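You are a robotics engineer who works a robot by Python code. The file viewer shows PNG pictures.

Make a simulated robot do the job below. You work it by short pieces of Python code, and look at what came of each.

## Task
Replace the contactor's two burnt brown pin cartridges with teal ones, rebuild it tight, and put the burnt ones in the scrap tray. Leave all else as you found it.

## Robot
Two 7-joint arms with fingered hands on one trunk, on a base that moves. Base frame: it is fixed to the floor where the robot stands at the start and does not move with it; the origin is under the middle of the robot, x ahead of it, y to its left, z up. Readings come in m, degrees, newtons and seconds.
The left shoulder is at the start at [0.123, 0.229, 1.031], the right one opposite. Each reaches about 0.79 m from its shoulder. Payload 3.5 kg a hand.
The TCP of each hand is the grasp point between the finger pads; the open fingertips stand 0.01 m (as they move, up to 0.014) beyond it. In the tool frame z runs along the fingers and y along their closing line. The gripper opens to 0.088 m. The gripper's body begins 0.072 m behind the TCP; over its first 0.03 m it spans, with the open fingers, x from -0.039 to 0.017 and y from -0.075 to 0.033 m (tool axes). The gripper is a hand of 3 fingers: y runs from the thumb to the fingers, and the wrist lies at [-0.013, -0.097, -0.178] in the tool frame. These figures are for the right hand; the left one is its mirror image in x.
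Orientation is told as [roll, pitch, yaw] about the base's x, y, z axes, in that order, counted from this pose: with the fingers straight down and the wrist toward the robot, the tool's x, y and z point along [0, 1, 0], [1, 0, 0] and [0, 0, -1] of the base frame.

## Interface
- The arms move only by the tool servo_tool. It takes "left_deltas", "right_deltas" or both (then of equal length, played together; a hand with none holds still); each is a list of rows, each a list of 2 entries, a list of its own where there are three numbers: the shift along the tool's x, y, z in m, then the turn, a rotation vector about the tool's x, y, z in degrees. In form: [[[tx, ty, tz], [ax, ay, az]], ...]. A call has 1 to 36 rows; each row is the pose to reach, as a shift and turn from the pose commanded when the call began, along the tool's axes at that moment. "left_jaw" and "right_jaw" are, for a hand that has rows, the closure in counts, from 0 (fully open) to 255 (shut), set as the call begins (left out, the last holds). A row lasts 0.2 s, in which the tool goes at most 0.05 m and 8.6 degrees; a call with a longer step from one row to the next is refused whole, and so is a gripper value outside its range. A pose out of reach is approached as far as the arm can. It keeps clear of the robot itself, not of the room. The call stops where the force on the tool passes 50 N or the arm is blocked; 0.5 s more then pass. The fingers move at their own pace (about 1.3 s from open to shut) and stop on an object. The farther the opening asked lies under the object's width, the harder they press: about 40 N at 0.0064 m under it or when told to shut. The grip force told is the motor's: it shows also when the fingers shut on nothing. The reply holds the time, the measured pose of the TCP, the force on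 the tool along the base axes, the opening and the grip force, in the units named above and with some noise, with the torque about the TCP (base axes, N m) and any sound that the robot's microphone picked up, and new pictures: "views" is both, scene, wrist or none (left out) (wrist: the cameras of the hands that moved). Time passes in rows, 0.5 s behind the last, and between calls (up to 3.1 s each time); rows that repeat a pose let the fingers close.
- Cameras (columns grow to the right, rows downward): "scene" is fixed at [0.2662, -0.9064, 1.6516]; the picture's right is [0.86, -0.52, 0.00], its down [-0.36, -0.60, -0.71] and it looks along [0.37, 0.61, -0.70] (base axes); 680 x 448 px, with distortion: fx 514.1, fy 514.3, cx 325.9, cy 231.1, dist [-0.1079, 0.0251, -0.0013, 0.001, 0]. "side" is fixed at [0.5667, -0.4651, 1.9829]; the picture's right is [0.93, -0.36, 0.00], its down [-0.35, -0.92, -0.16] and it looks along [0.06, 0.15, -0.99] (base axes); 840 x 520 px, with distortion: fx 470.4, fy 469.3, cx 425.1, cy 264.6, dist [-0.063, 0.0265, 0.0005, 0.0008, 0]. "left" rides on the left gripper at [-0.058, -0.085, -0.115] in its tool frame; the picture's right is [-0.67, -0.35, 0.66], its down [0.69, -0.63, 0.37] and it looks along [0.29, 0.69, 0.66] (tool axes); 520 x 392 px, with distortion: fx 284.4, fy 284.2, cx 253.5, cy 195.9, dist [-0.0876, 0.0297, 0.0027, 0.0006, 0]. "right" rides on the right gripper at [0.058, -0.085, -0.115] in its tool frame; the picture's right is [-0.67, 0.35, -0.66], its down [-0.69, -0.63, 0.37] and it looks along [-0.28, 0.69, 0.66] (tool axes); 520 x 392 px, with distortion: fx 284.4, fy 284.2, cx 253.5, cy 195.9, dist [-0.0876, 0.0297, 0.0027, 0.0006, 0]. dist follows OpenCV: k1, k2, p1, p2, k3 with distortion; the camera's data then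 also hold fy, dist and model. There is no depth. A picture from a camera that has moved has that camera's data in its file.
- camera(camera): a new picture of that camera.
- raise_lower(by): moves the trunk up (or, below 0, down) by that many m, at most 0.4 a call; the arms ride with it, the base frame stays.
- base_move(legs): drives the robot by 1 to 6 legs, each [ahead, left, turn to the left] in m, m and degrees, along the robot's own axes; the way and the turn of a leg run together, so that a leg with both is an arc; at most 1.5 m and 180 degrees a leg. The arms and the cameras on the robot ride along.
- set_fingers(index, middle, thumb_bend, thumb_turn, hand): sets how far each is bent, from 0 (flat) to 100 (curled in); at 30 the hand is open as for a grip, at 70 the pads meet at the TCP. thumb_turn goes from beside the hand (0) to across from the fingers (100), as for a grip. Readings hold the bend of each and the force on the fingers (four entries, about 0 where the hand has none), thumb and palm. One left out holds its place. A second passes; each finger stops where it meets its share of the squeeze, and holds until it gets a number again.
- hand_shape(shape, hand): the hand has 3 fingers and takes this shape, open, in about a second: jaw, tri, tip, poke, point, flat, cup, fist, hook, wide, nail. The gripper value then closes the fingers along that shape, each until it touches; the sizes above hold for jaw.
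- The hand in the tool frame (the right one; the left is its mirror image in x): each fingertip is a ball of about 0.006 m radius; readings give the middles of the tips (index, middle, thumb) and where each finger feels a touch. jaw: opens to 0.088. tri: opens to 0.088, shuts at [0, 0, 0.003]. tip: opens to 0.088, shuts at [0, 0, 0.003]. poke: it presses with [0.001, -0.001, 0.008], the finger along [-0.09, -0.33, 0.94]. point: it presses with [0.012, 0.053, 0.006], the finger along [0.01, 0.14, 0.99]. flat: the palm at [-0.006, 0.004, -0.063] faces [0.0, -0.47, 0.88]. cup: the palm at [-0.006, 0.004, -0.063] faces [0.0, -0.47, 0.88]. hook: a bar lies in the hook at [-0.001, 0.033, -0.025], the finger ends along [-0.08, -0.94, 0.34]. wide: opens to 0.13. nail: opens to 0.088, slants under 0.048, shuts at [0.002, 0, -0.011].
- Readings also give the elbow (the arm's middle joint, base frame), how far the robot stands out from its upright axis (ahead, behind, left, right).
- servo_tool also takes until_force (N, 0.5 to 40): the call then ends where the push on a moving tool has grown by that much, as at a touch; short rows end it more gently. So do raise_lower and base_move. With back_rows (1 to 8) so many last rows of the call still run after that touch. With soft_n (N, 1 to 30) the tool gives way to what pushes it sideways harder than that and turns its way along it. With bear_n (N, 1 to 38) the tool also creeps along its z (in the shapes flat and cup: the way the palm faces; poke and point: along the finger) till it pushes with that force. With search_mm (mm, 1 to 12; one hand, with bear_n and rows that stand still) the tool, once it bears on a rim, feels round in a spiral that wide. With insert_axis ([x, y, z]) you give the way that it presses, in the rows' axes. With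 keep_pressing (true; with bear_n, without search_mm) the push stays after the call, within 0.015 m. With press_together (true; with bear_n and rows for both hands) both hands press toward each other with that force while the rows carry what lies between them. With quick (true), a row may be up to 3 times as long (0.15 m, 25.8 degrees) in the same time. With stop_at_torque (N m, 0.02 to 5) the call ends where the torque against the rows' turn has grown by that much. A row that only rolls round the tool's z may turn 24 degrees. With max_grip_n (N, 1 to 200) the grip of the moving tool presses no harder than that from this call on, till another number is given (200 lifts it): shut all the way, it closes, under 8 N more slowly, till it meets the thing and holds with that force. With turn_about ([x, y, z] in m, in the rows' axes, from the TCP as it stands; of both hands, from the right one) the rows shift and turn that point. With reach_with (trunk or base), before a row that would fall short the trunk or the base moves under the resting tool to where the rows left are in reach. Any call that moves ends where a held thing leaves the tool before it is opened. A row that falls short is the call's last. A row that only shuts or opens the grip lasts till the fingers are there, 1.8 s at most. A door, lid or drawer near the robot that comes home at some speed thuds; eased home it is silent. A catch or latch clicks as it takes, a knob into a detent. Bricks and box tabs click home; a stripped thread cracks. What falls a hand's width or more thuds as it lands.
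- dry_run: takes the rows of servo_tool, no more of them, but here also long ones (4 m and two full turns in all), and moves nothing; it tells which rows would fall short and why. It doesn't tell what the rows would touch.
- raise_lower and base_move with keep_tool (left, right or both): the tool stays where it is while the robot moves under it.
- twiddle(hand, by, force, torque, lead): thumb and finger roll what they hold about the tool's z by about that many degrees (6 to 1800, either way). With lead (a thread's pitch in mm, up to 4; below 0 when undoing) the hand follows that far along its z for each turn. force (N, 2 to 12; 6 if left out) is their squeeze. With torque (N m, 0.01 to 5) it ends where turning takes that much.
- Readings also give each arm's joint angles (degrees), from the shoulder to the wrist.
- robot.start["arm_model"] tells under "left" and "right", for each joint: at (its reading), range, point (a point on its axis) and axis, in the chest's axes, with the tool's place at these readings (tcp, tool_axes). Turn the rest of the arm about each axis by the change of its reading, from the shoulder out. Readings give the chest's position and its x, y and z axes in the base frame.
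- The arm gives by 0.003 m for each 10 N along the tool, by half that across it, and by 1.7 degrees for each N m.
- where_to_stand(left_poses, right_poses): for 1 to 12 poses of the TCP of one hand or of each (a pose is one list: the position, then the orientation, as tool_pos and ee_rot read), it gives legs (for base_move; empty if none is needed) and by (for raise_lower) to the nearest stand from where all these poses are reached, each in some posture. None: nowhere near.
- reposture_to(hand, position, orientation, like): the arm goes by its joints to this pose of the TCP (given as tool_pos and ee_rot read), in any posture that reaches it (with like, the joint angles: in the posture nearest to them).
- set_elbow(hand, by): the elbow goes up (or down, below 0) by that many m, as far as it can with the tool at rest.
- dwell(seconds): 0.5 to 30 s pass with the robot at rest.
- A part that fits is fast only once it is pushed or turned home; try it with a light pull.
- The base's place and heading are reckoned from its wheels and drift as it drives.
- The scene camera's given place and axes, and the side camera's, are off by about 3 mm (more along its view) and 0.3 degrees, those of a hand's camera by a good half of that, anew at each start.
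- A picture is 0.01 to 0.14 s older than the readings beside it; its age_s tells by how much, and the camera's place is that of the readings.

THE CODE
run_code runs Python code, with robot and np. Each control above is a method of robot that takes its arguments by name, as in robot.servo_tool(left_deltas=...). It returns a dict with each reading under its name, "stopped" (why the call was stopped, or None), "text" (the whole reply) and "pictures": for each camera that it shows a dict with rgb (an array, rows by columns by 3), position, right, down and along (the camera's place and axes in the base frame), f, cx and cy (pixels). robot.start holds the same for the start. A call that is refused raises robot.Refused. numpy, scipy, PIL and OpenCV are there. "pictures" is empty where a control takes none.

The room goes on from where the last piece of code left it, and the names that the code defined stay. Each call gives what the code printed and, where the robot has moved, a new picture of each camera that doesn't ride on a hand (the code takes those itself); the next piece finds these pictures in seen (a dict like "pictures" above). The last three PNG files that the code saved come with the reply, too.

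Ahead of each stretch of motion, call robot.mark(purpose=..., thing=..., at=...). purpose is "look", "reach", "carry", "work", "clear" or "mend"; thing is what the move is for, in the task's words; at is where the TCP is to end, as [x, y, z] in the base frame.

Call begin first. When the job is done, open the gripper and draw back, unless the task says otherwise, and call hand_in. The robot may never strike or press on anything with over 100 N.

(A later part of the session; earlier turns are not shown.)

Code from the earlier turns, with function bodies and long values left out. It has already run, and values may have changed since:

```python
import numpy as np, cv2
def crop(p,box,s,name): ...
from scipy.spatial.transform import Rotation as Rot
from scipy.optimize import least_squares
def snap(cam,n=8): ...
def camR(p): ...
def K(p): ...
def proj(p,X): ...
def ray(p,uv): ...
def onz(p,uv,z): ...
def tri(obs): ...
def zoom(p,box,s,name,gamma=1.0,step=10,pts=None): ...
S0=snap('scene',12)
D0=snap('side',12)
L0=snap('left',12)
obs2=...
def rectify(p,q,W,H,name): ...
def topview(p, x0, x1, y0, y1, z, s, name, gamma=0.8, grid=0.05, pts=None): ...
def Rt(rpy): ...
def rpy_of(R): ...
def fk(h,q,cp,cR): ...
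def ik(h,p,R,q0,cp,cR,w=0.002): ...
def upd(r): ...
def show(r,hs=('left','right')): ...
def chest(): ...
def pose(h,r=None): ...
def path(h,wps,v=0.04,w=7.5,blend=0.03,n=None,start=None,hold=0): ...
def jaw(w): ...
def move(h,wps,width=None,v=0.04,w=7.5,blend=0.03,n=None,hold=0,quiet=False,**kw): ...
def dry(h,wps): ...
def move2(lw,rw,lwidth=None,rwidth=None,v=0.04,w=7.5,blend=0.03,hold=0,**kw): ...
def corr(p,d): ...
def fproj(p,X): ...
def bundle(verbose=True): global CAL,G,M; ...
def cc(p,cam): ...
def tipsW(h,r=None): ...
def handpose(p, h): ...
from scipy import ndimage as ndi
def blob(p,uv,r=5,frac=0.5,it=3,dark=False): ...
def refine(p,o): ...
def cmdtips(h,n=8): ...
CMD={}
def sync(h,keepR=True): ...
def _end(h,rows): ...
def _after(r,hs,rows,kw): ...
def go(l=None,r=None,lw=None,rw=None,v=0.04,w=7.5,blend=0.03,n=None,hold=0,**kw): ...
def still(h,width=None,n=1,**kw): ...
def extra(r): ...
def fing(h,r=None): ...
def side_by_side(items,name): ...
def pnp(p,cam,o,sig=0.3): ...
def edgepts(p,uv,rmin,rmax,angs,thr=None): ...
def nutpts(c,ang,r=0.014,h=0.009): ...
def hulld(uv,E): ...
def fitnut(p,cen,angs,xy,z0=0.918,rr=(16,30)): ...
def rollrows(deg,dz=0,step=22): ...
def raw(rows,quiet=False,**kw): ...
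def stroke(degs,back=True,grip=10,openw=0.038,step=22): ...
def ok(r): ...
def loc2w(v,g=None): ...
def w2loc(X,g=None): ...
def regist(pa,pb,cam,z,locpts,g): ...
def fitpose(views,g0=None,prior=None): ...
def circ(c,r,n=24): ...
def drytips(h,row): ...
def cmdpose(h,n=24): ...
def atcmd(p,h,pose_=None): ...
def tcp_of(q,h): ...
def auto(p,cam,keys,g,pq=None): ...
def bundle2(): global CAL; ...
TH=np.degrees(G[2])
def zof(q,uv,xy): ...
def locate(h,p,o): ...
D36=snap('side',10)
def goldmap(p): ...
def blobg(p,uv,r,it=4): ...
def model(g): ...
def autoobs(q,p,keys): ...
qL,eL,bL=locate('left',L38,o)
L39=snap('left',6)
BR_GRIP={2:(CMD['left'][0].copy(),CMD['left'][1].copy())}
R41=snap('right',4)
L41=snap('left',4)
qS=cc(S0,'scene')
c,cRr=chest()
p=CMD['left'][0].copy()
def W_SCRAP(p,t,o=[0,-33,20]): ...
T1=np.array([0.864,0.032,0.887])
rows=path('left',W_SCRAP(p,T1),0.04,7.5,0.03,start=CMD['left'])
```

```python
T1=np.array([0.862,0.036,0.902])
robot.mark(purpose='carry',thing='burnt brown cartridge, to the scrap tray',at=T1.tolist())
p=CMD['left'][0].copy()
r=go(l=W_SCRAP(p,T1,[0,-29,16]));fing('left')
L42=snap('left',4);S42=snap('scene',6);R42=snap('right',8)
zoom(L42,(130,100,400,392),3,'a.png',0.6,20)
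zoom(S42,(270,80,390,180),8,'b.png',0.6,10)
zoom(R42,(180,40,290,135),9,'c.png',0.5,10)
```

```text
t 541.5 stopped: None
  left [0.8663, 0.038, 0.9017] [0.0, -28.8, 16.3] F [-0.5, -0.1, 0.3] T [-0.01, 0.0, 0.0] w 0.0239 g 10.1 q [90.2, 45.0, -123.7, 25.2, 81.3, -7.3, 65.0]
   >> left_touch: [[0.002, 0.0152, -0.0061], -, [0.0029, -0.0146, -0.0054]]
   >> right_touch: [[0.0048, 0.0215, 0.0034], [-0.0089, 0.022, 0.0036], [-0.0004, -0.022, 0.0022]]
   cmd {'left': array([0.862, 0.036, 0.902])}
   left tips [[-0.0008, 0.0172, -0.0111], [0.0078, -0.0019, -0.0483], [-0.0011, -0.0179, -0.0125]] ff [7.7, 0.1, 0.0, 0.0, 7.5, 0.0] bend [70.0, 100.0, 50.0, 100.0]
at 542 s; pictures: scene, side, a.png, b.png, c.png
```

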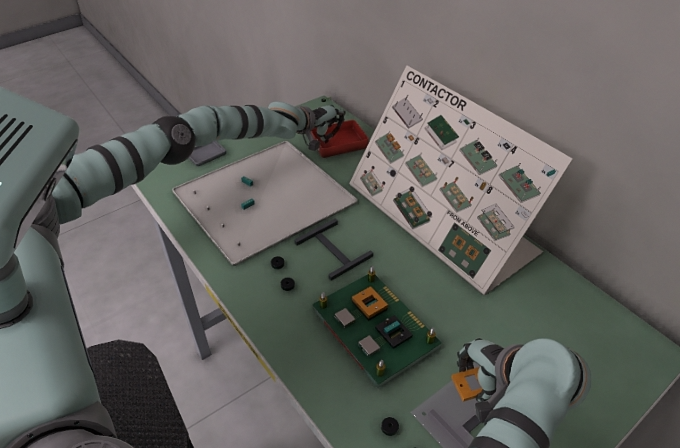

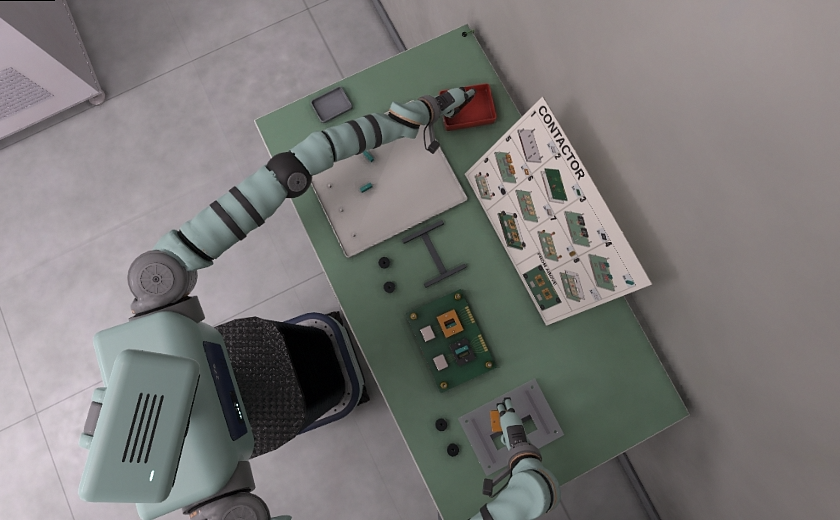

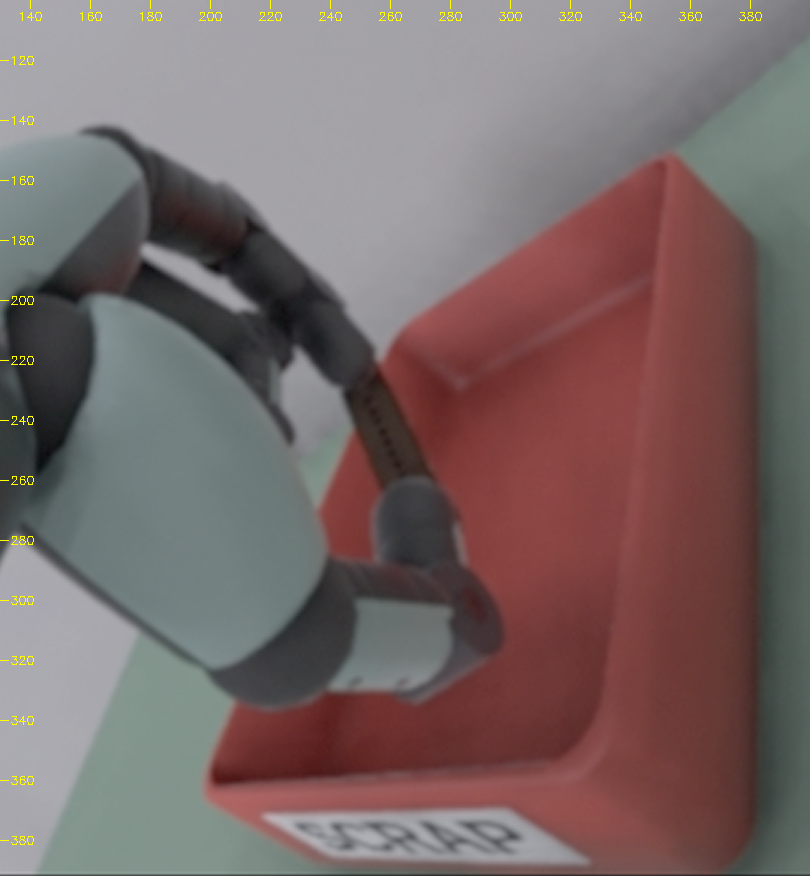

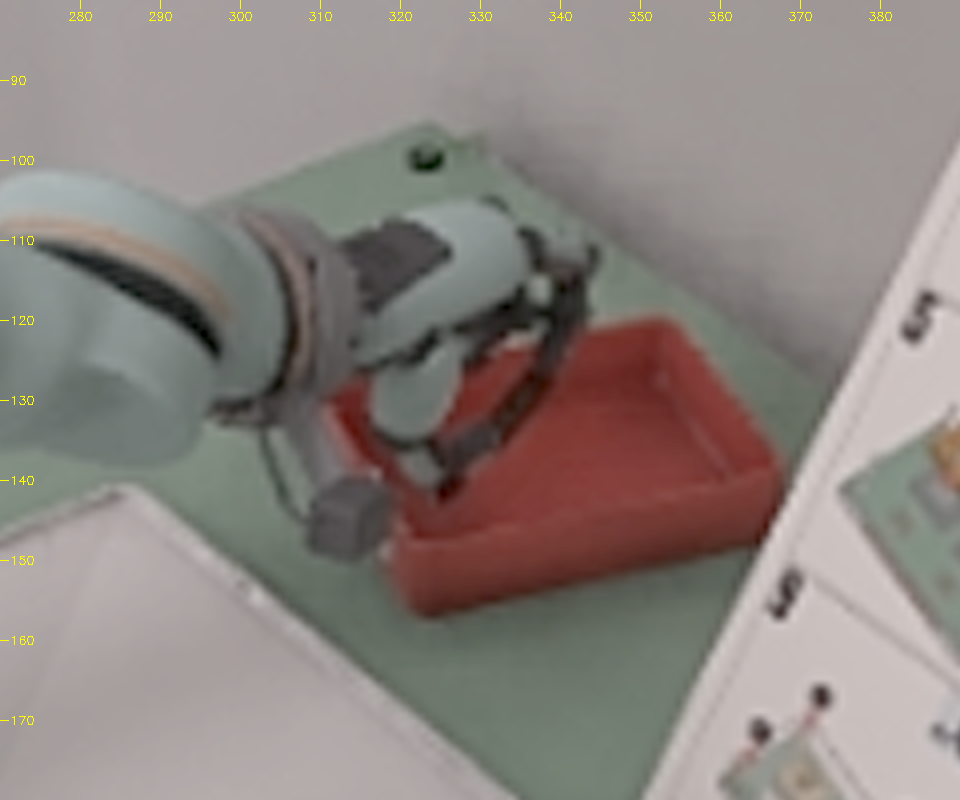

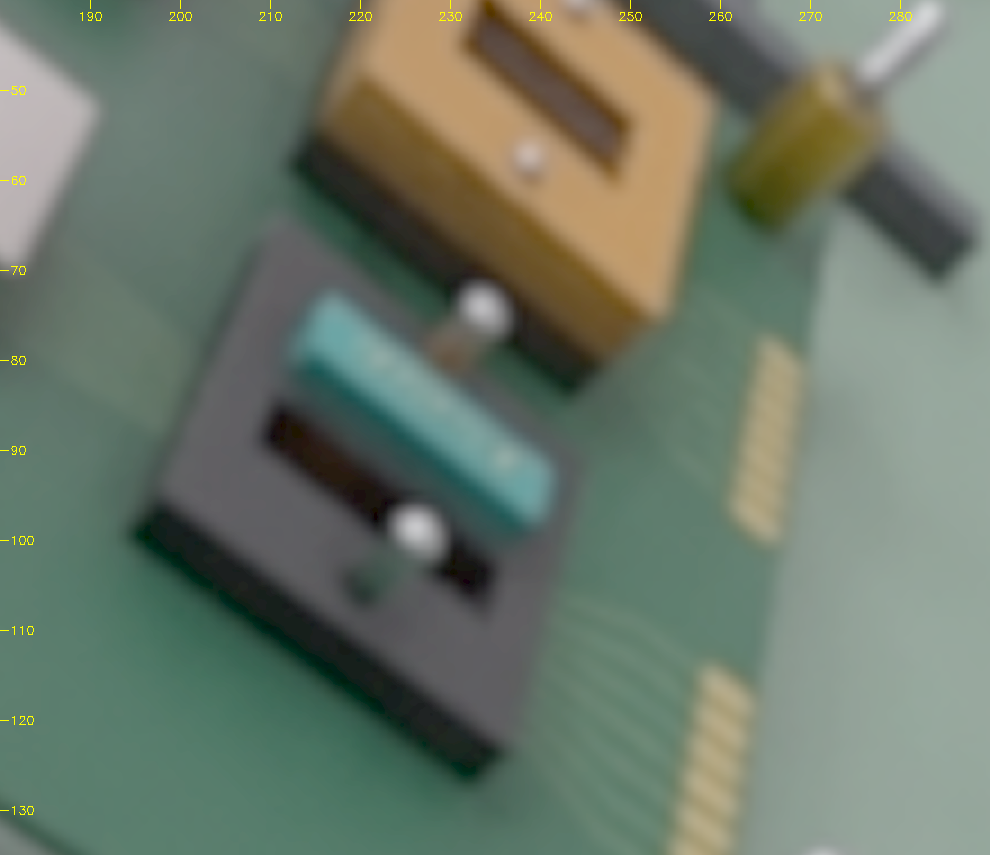

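```python
side_by_side([(L41,(225,205,305,290),8,0.45),(L42,(225,205,305,290),8,0.45)],'a.png')
zoom(L0,(320,230,400,280),12,'b.png',0.8,10)
```

```text
at 542 s; pictures: a.png, b.png
```

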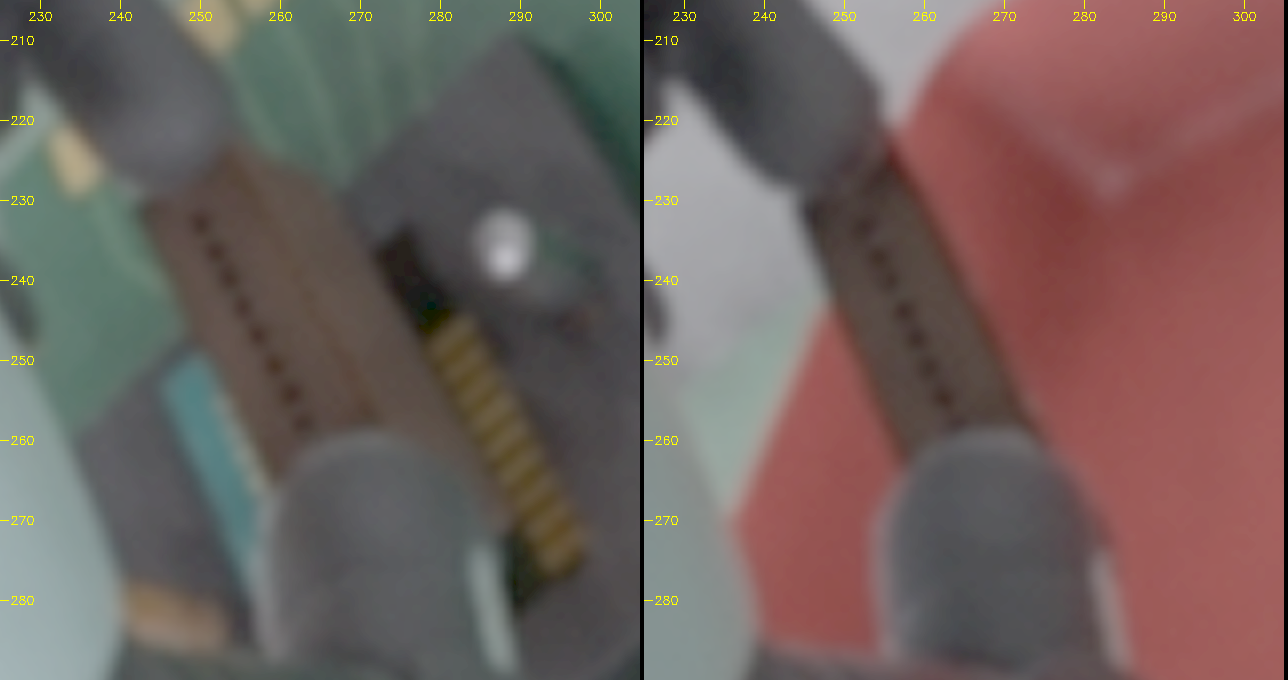

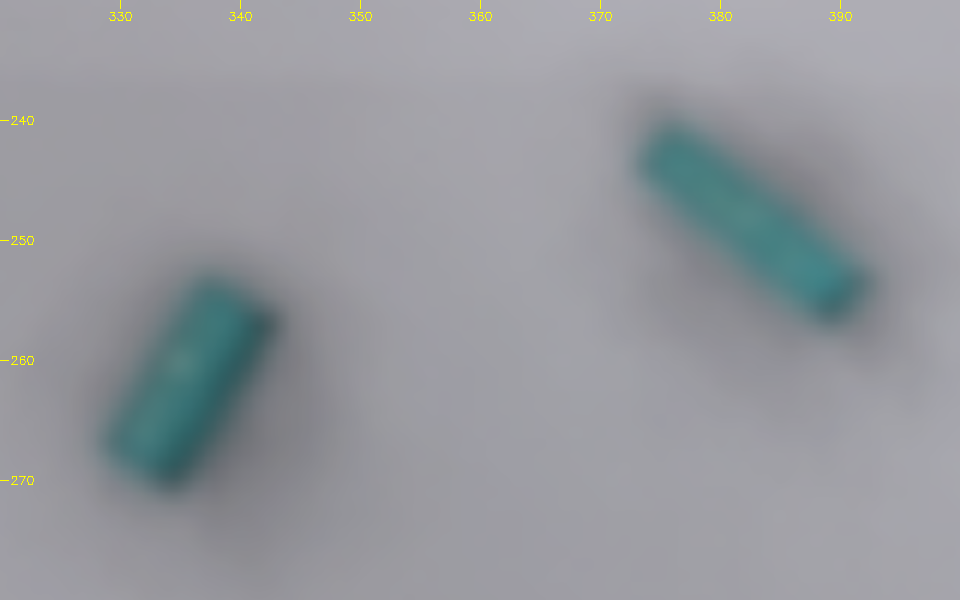

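```python
robot.mark(purpose='clear',thing='burnt brown cartridge, in the scrap tray',at=T1.tolist())
r=still('left',0.04)
L43=snap('left',4)
qD=cc(D36,'side')
def tealfit(p,q,box,z):
    x0,y0,x1,y1=box;a=p['rgb'][y0:y1,x0:x1].astype(float);w=np.clip((a[...,1]-a[...,0]-15)/25,0,1)
    yy,xx=np.nonzero(w>0);X=np.array([onz(q,(x+x0,y+y0),z)[:2] for x,y in zip(xx,yy)]);ww=w[yy,xx]
    c=(X*ww[:,None]).sum(0)/ww.sum();C=((X-c).T*ww)@(X-c)/ww.sum();ev,V=np.linalg.eigh(C)
    return c,np.degrees(np.arctan(V[1,1]/V[0,1])),np.sqrt(12*ev)
print(tealfit(D36,qD,(355,178,376,197),0.874),tealfit(D36,qD,(358,145,378,166),0.874))
t1=tealfit(D36,qD,(355,178,376,197),0.874)
robot.mark(purpose='reach',thing='teal cartridge',at=[*t1[0],0.879])
r=go(l=[(T1+[-0.02,0,0.035],[0,-26,16]),([0.72,-0.01,0.95],[0,-12,10]),([*t1[0],0.93],[0,0,t1[1]]),([*t1[0],0.91],[0,0,t1[1]])])
r=upd(robot.hand_shape(shape='tip',hand='left'));fing('left')
L44=snap('left',6);S44=snap('scene',6);D44=snap('side',6)
zoom(L43,(130,100,400,392),2,'a.png',0.6,20)
zoom(L44,(200,150,400,350),5,'b.png',0.8,10)
zoom(D44,(430,75,505,140),8,'c.png',0.7,10)
```

```text
t 543.0 stopped: None
  left [0.8662, 0.038, 0.9018] [0.0, -28.8, 16.3] F [0.1, -0.7, 0.3] T [-0.02, 0.02, 0.01] w 0.0403 g 0.0 q [90.2, 45.0, -123.7, 25.2, 81.3, -7.3, 65.1]
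   >> left_mean force: [0.03, 0.12, 0.02]
   >> right_mean force: [-0.43, -0.01, -0.07]
   >> right_touch: [[0.0047, 0.0218, 0.003], [-0.0089, 0.0208, 0.0033], [-0.001, -0.0237, 0.0025]]
(array([ 0.5647, -0.0625]), np.float64(10.355162178369048), array([0.0101, 0.028 ])) (array([0.5974, 0.0133]), np.float64(-68.83491272419674), array([0.0096, 0.0289]))
t 546.1 stopped: None
  left [0.5651, -0.0643, 0.9102] [-0.1, -0.3, 10.5] F [-0.5, 0.2, 0.1] T [0.01, -0.02, -0.02] w 0.0403 g 0.0 q [115.4, 93.6, -122.8, 121.8, 67.2, -53.3, 95.2]
   >> right_touch: [[0.0044, 0.021, 0.0033], [-0.0103, 0.0219, 0.004], [0.0006, -0.0226, 0.0039]]
   cmd {'left': array([ 0.5647, -0.0625,  0.91  ])}
   left tips [[0.0008, 0.0471, 0.0021], [0.0083, -0.0024, -0.04], [-0.0006, -0.0491, 0.0011]] ff [0.1, 0.0, 0.0, 0.0, 0.0, 0.0] bend [31.0, 93.0, 35.0, 100.0]
at 547 s; pictures: scene, side, a.png, b.png, c.png
```

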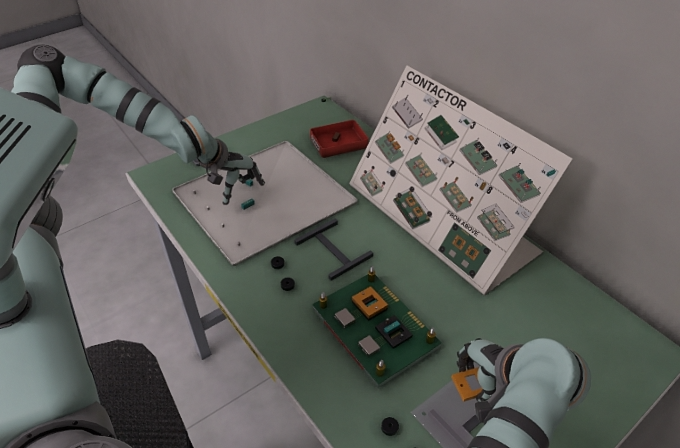

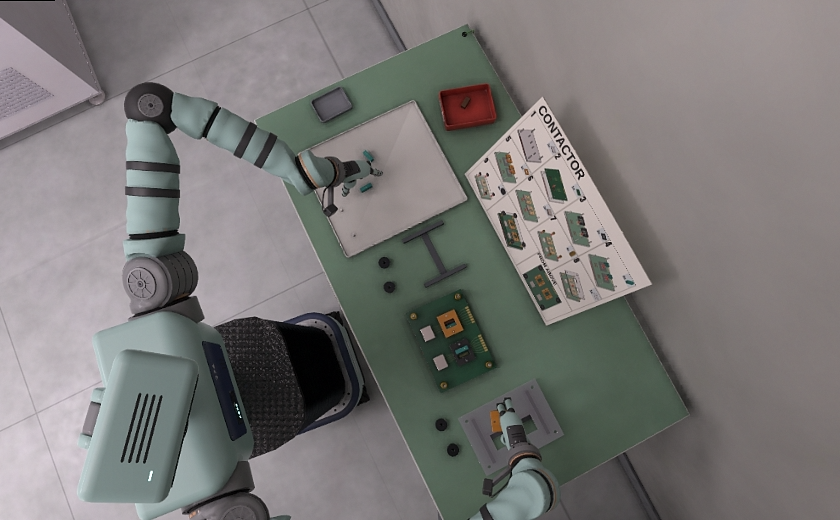

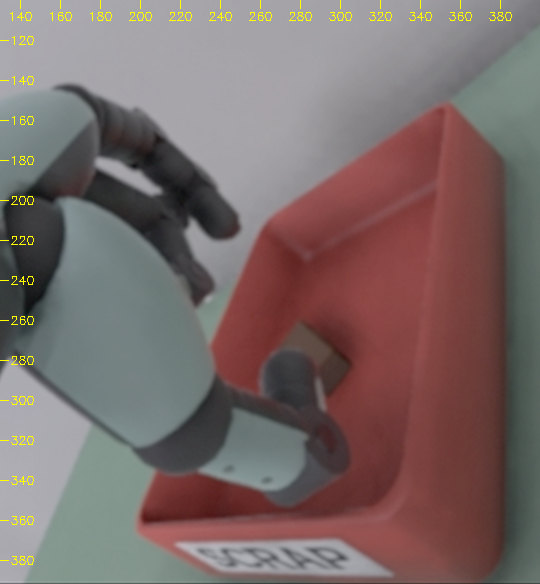

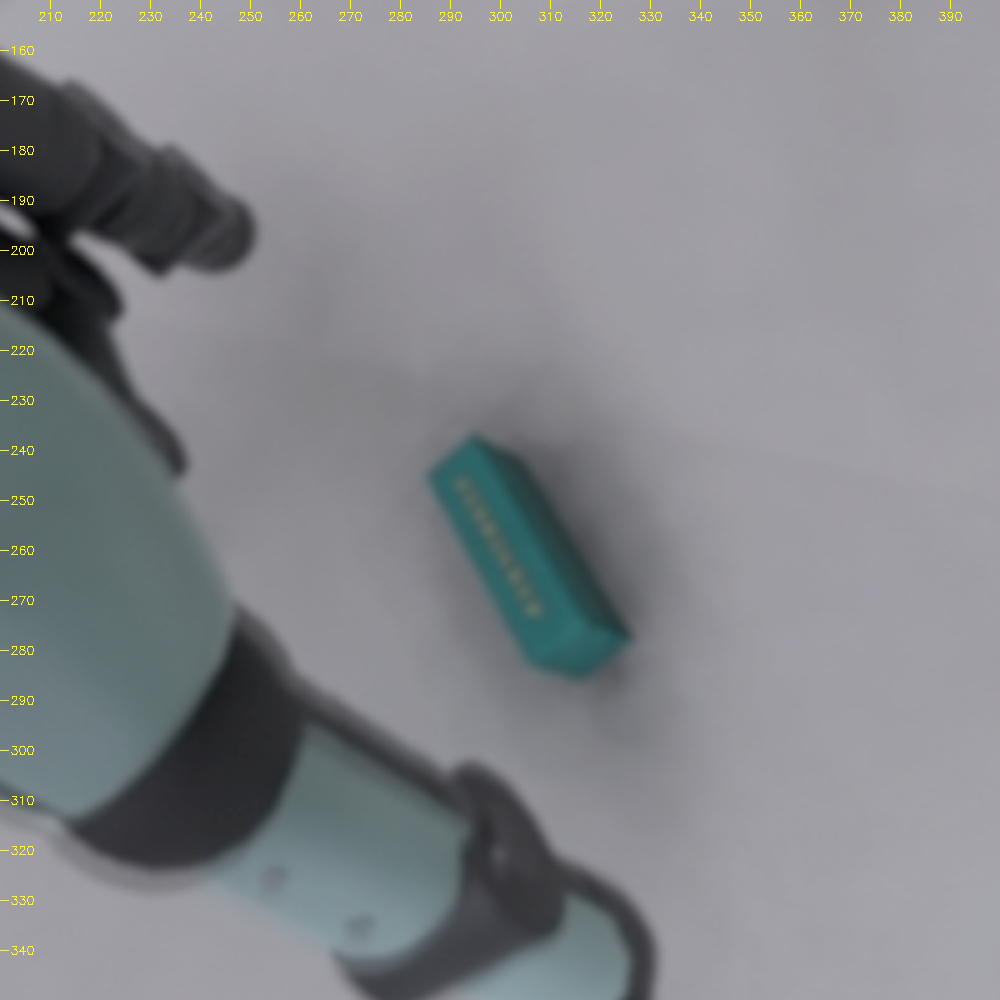

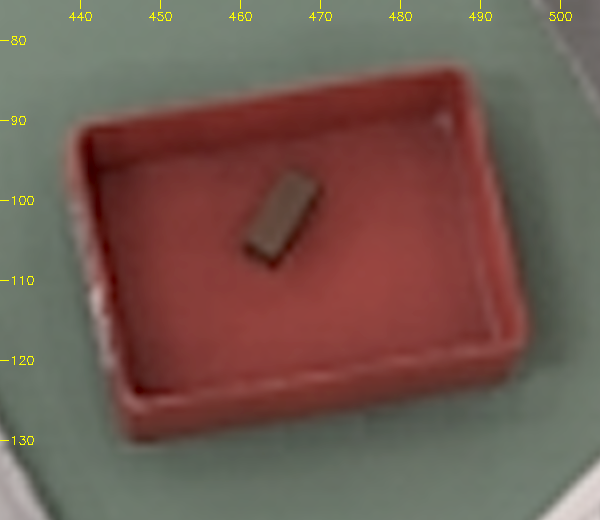

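```python
def snap(cam,n=6):
    robot.camera(camera=cam)
    ps=[robot.camera(camera=cam)['pictures'][cam] for i in range(n)]
    p=dict(ps[-1]); p['rgb']=np.mean([q['rgb'].astype(float) for q in ps],0).round().astype(np.uint8);return p
L44=snap('left',8);S44=snap('scene',8);D44=snap('side',8)
def tealmap(p):
    a=p['rgb'].astype(float);return (a[...,1]-a[...,0])/(a.sum(2)/3+30)
def contour(p,box,lvl=None,up=4,mp=tealmap):
    x0,y0,x1,y1=box;g=ndi.zoom(mp(p)[y0:y1,x0:x1],up,order=3,grid_mode=True,mode='nearest')
    lvl=lvl or 0.5*(np.percentile(g,97)+np.percentile(g,20))
    cs,_=cv2.findContours((g>lvl).astype(np.uint8),cv2.RETR_EXTERNAL,cv2.CHAIN_APPROX_NONE);c=max(cs,key=len)[::3,0].astype(float)
    return (c+0.5)/up-0.5+[x0,y0]
def boxpts(c,yaw,L=0.029,W=0.0095,H=0.014,roll=0,pitch=0):
    Pp=np.array([[sx*L/2,sy*W/2,z] for z in(0,-H) for sx in(1,-1) for sy in(1,-1)])
    return np.array(c)+Rot.from_euler('xyz',[roll,pitch,yaw],degrees=True).apply(Pp)
def lum(p): return -p['rgb'].astype(float)[...,0]
E=contour(L44,(275,228,336,295),mp=lum);q=cc(atcmd(L44,'left'),'left');q2=cc(L44,'left')
for nm,qq in(('cmd',q),('rep',q2)):
  for zt in (0.877,0.879,0.881):
    s=least_squares(lambda x:hulld(fproj(qq,boxpts([x[0],x[1],zt],x[2],x[3],x[4],x[5])),E),[0.565,-0.063,10,0.029,0.0095,0.014],x_scale=[1e-3,1e-3,1,1e-3,1e-3,1e-3],loss='soft_l1',f_scale=.3)
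    print(nm,zt,s.x,s.cost)
print(tri([(q,(300,259)),(cc(S44,'scene'),(247.2,202.3)),(cc(D44,'side'),(365.4,186.9))]))
zoom(L44,(270,225,340,295),12,'a.png',0.7,10,E[::3])
```

```text
cmd 0.877 [ 0.5672 -0.0627  8.2471  0.0291  0.0094  0.0171] 15.505216471954895
cmd 0.879 [ 0.5662 -0.0636  8.2471  0.0287  0.0093  0.0169] 15.505216471858866
cmd 0.881 [ 0.5652 -0.0646  8.2471  0.0283  0.0092  0.0167] 15.505216471866039
rep 0.877 [ 0.5667 -0.0641  8.513   0.0291  0.0095  0.017 ] 15.63509294142269
rep 0.879 [ 0.5657 -0.0651  8.4061  0.0287  0.0093  0.0169] 15.646068605938808
rep 0.881 [ 0.5646 -0.0661  8.5129  0.0283  0.0092  0.0166] 15.635092941326208
(array([ 0.5647, -0.0641,  0.8788]), [array([1.4, 1.4]), array([ 0.2, -0.4]), array([ 0., -0.])])
at 547 s; pictures: a.png
```

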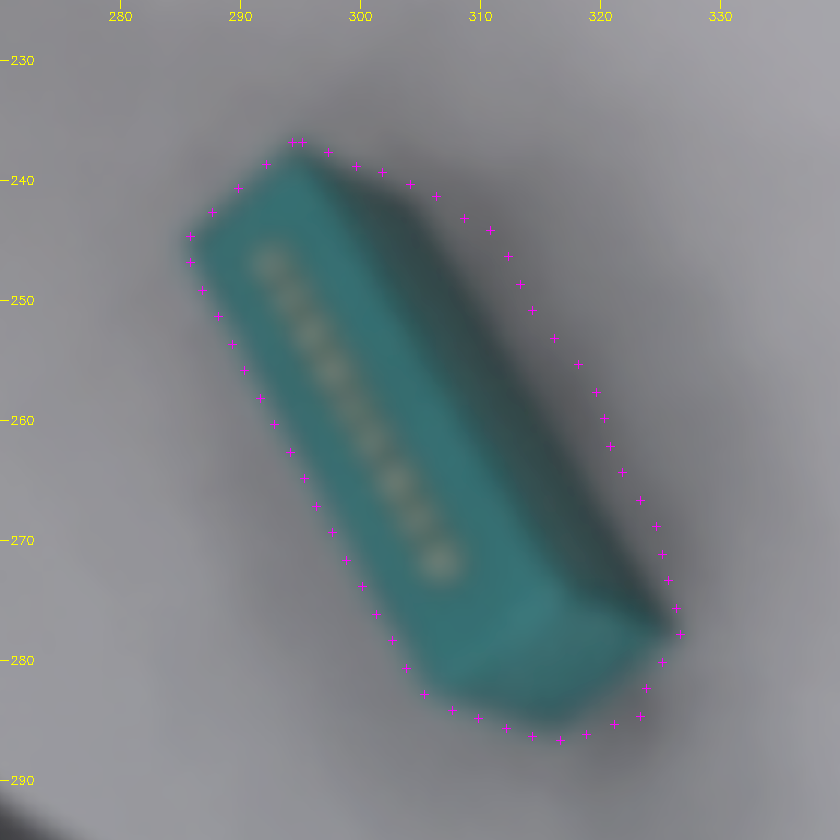

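```python
# corner order: top FL, FR, NL, NR ; bottom FL, FR, NL, NR
cor={0:(286,244.5),1:(295,237),3:(316.5,274.5),2:(305.8,282.5),7:(326,277.7),6:(316,286),5:(304,241.5)}
def fitcorners(qq,cor,zt,x0):
    ks=list(cor);U=np.array([cor[k] for k in ks])
    s=least_squares(lambda x:(fproj(qq,boxpts([x[0],x[1],zt],x[2],x[3],x[4],x[5]))[ks]-U).ravel(),[*x0,0.029,0.0095,0.014],x_scale=[1e-3,1e-3,1,1e-3,1e-3,1e-3])
    print(zt,s.x,np.abs(s.fun).max().round(2));return s.x
for qq in(q,q2):
    for zt in(0.877,0.879,0.881): fitcorners(qq,cor,zt,[0.565,-0.063,10])
# same for the brown one as it sat in the socket
for zt in (0.8915,):
    x=fitcorners(qL,{0:(268.7,241.5),1:(280.5,233),3:(302,270.5),2:(289.5,281)},zt,[0.64,-0.527,3])
for k,o in obs2.items():
    if k.startswith(('peg','tray','t1','t2')): print(k,tri([(cc(S0,'scene'),o[0][1]),(cc(D0,'side'),o[1][1])])[0])
```

```text
0.877 [ 0.5669 -0.0629  8.9834  0.0294  0.0082  0.0114] 0.42
0.879 [ 0.5659 -0.0639  8.9834  0.0291  0.0081  0.0113] 0.42
0.881 [ 0.5649 -0.0648  8.9834  0.0287  0.008   0.0111] 0.42
0.877 [ 0.5664 -0.0643  9.2452  0.0295  0.0082  0.0113] 0.36
0.879 [ 0.5654 -0.0653  9.2452  0.0291  0.0081  0.0112] 0.36
0.881 [ 0.5643 -0.0663  9.2452  0.0287  0.008   0.011 ] 0.36
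0.8915 [ 0.6402 -0.5273  2.8128  0.0288  0.0095  0.014 ] 0.76
peg1 [ 0.4964 -0.1649  0.8712]
peg2 [ 0.4893 -0.0946  0.8707]
peg3 [ 0.4821 -0.0245  0.8705]
peg4 [0.4753 0.0452 0.8703]
t1 [ 0.5644 -0.0634  0.8772]
t2 [0.5976 0.0123 0.8774]
trayNR [ 0.4647 -0.2098  0.8665]
trayNL [0.4343 0.0835 0.8681]
trayFL [0.757  0.1155 0.8705]
trayFR [ 0.7867 -0.1783  0.8713]
at 547 s; pictures: none, as the robot has not moved
```

```python
r=go(l=[([0.5665,-0.0633,0.895],[0,0,9]),([0.5665,-0.0633,0.8775],[0,0,9])],lw=0.038,v=0.007,blend=0.005);fing('left')
L45=snap('left',8)
q=cc(atcmd(L45,'left'),'left')
zoom(L45,(225,205,315,300),10,'a.png',0.7,10,np.r_[fproj(q,boxpts([0.5665,-0.0633,0.877],9,0.029,0.0085,0.0113)),fproj(q,CMD['left'][0]+np.array(r['left_fingertips'])@CMD['left'][1].T)])
```

```text
t 549.1 stopped: None
  left [0.5654, -0.0628, 0.8777] [-0.1, 0.0, 9.2] F [0.5, 0.3, -0.2] T [0.04, 0.0, -0.04] w 0.037 g 0.1 q [109.4, 90.9, -122.4, 119.9, 59.7, -49.1, 98.3]
   >> right_touch: [[0.0044, 0.0213, 0.003], [-0.0084, 0.0213, 0.0028], [-0.0003, -0.0232, 0.0018]]
   cmd {'left': array([ 0.5665, -0.0633,  0.8775])}
   left tips [[-0.0002, 0.0233, 0.0027], [0.0076, -0.0028, -0.0392], [0.0001, -0.0247, 0.003]] ff [0.0, 0.1, 0.0, 0.1, 0.0, 0.0] bend [53.0, 93.0, 53.0, 100.0]
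at 549 s; pictures: scene, side, a.png
```

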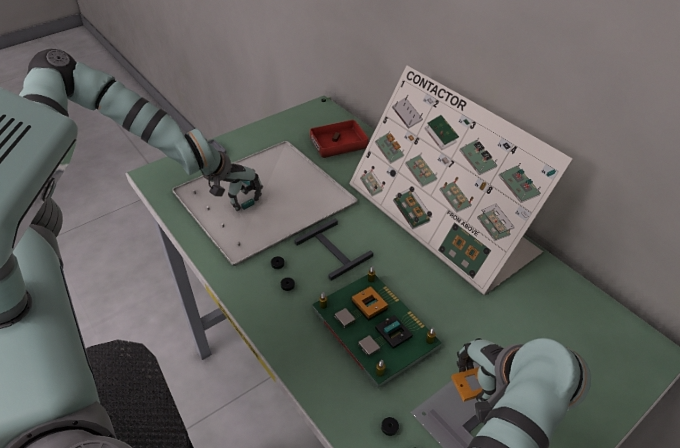

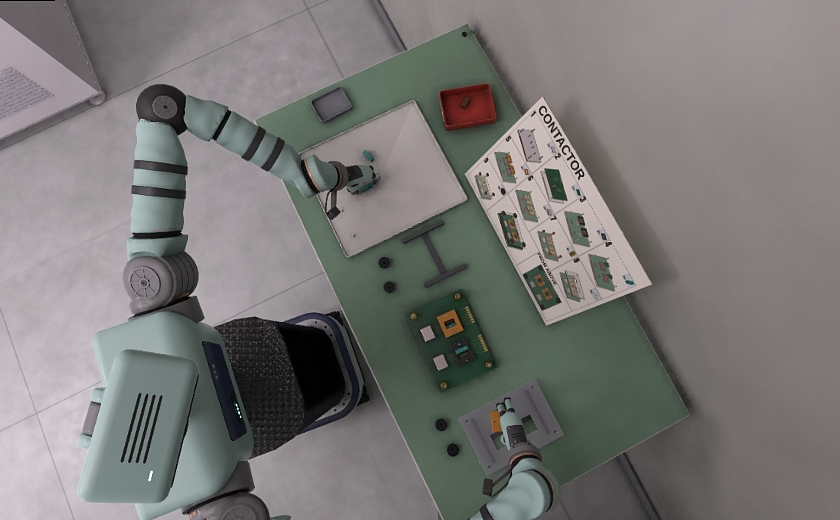

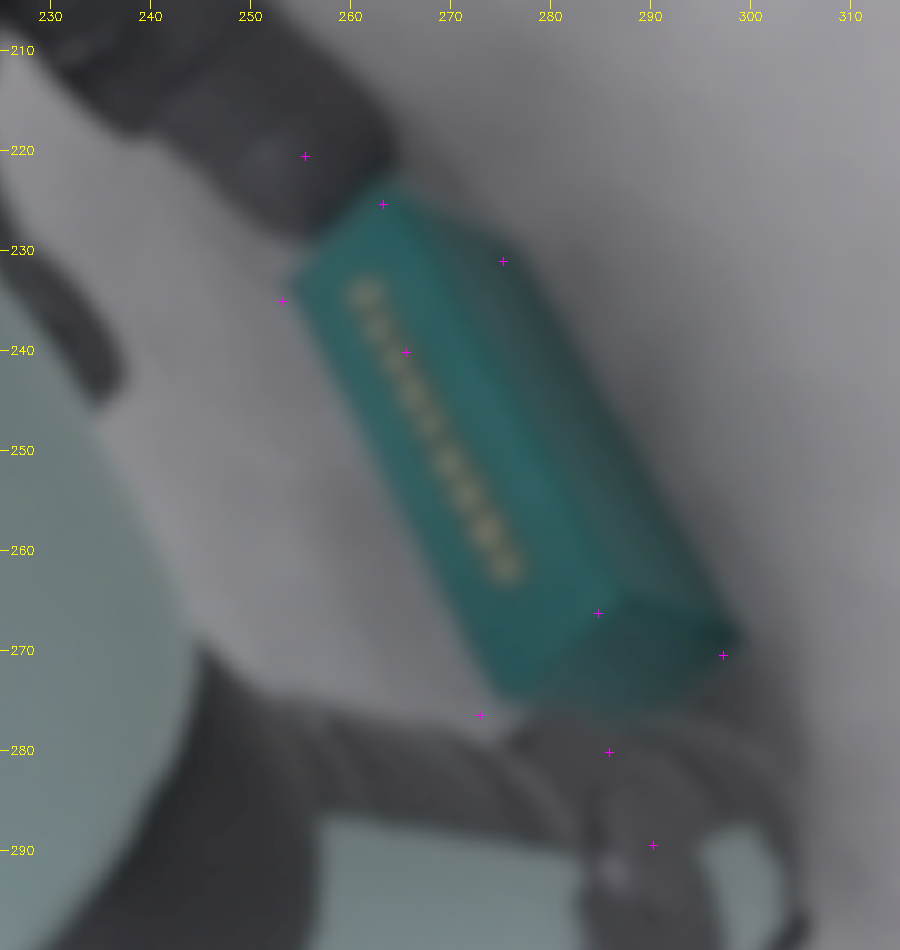

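```python
cor2={0:(253.3,232.7),1:(264,222.3),3:(286.5,264.5),2:(275.3,275.5),7:(299,268.7),5:(276.3,229.3)}
for zt in(0.875,0.877,0.879):
    x=fitcorners(q,cor2,zt,[0.565,-0.063,10]);print('   in tool',CMD['left'][1].T@(np.array([x[0],x[1],zt])-CMD['left'][0]))
qa=cc(atcmd(L44,'left',(np.array([0.5647,-0.0625,0.91]),Rt([0,0,t1[1]]))),'left')
for zt in(0.875,0.877,0.879): fitcorners(qa,cor,zt,[0.565,-0.063,10])
# the brown one in the socket, at grip height, for comparison
qb=cc(atcmd(L39,'left',(np.array([0.6394,-0.5269,0.88]),Rt([0,0,TH]))),'left')
print(fproj(q,CMD['left'][0]+np.array([[0,0.0145,0.003],[0,-0.0145,0.003],[0,0.0145,0.0],[0,-0.0145,0.0]])@CMD['left'][1].T))
```

```text
0.875 [ 0.5685 -0.0631  9.6313  0.0306  0.0088  0.0117] 0.6
   in tool [-0.0002  0.002   0.0025]
0.877 [ 0.5672 -0.0644  9.6313  0.0301  0.0086  0.0115] 0.6
   in tool [-0.0012  0.0005  0.0005]
0.879 [ 0.5659 -0.0656  9.6313  0.0296  0.0085  0.0113] 0.6
   in tool [-0.0021 -0.0009 -0.0015]
0.875 [ 0.5679 -0.0619  8.9834  0.0298  0.0083  0.0116] 0.42
0.877 [ 0.5669 -0.0629  8.9834  0.0294  0.0082  0.0114] 0.42
0.879 [ 0.5659 -0.0639  8.9834  0.0291  0.0081  0.0113] 0.42
[[261.     231.5496]
 [281.7634 272.3587]
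 [257.631  230.0645]
 [278.2313 271.2605]]
at 549 s; pictures: none, as the robot has not moved
```

```python
row=[[-0.001,0.0005,0],[0,0,-0.4]]
r=raw({'left':[row]*5},left_jaw=255,max_grip_n=8);fing('left')
L46=snap('left',8)
q=cc(atcmd(L46,'left'),'left')
zoom(L46,(225,205,315,300),10,'a.png',0.7,10)
```

```text
t 550.6 stopped: None
  left [0.5679, -0.0629, 0.8775] [-0.1, 0.0, 9.2] F [-0.1, -0.1, 0.0] T [0.03, -0.02, 0.01] w 0.0273 g 8.2 q [109.5, 90.7, -122.3, 119.6, 60.0, -49.1, 98.2]
   >> left_mean force: [0.41, -0.1, 0.08]
   >> left_touch: [[0.0002, 0.0149, 0.0035], -, [-0.0002, -0.0151, 0.0023]]
   >> right_mean force: [-0.02, -0.08, -0.29]
   >> right_touch: [[0.0053, 0.0211, 0.0034], [-0.0091, 0.0213, 0.0024], [0.0006, -0.0239, 0.0013]]
   left tips [[0.0008, 0.0197, 0.0027], [0.0085, -0.0028, -0.0452], [-0.0011, -0.0189, 0.0022]] ff [6.3, 0.0, 0.0, 0.0, 6.3, 0.0] bend [58.0, 97.0, 58.0, 100.0]
at 551 s; pictures: scene, side, a.png
```

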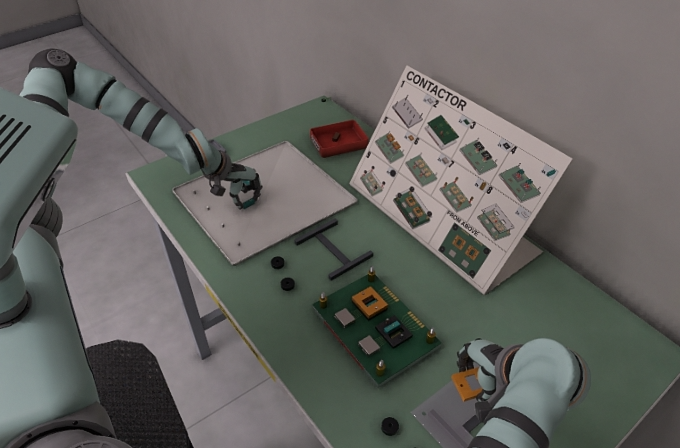

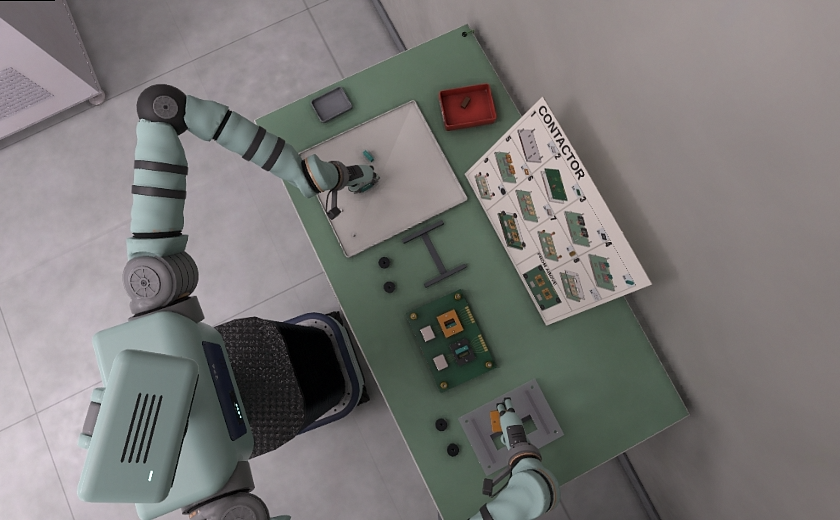

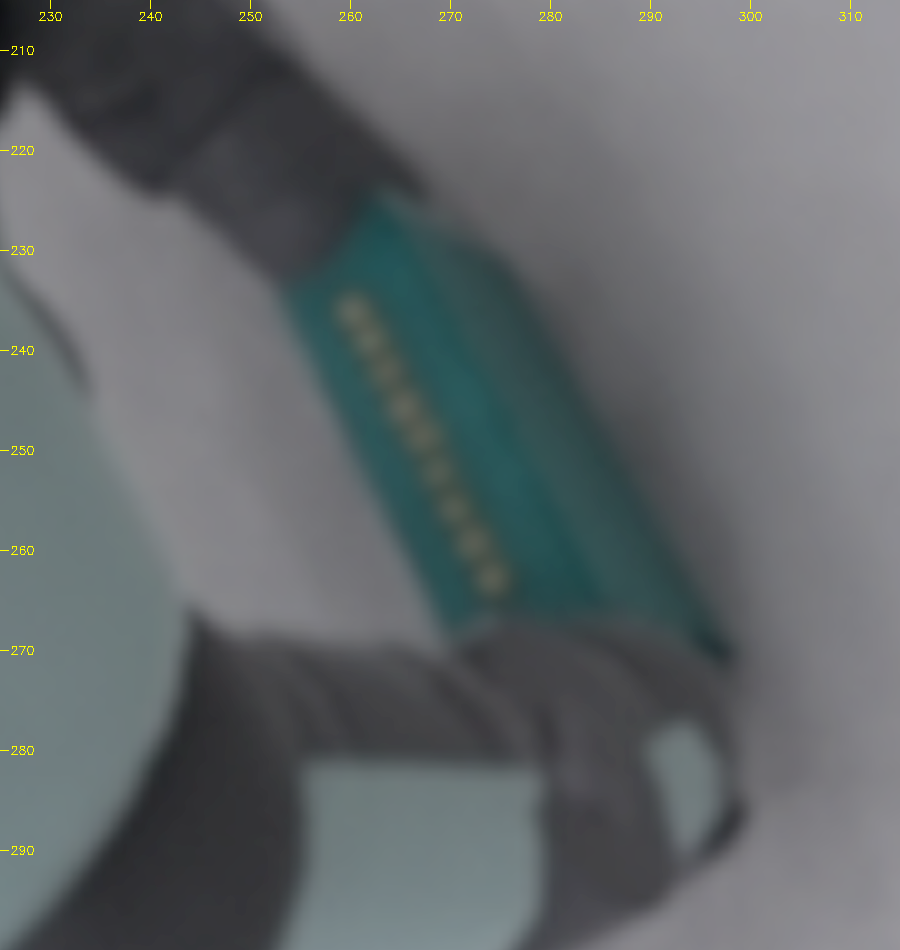

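```python
pk=BR_GRIP[2][0].copy()
robot.mark(purpose='carry',thing='teal cartridge, to the right socket',at=[pk[0],pk[1],0.894])
p=CMD['left'][0].copy()
r=go(l=[(p+[0,0,0.05],None),([0.60,-0.25,0.95],[0,0,6]),([0.637,-0.49,0.95],[0,0,TH]),([*pk[:2],0.935],[0,0,TH]),([*pk[:2],0.908],[0,0,TH])],v=0.036);fing('left')
L47=snap('left',8);R47=snap('right',8)
zoom(L47,(220,170,360,320),7,'a.png',0.5,10)
zoom(R47,(180,40,290,135),9,'b.png',0.5,10)
```

```text
t 555.1 stopped: None
  left [0.6397, -0.5265, 0.9066] [0.2, -0.2, 2.9] F [-0.1, 0.0, -0.6] T [0.02, 0.01, 0.01] w 0.0268 g 8.0 q [118.7, 12.0, -107.2, 69.0, 97.5, -70.6, 113.9]
   >> left_touch: [[-0.0006, 0.0147, 0.0028], -, [-0.0003, -0.0157, 0.0026]]
   >> right_touch: [[0.0055, 0.0206, 0.0027], [-0.0091, 0.0213, 0.003], [0.0002, -0.0232, 0.0021]]
   cmd {'left': array([ 0.6397, -0.5268,  0.908 ])}
   left tips [[0.0008, 0.0197, 0.0027], [0.007, -0.0017, -0.0491], [-0.0011, -0.0189, 0.0022]] ff [6.2, 0.0, 0.0, 0.0, 6.1, 0.0] bend [58.0, 100.0, 58.0, 100.0]
at 555 s; pictures: scene, side, a.png, b.png
```

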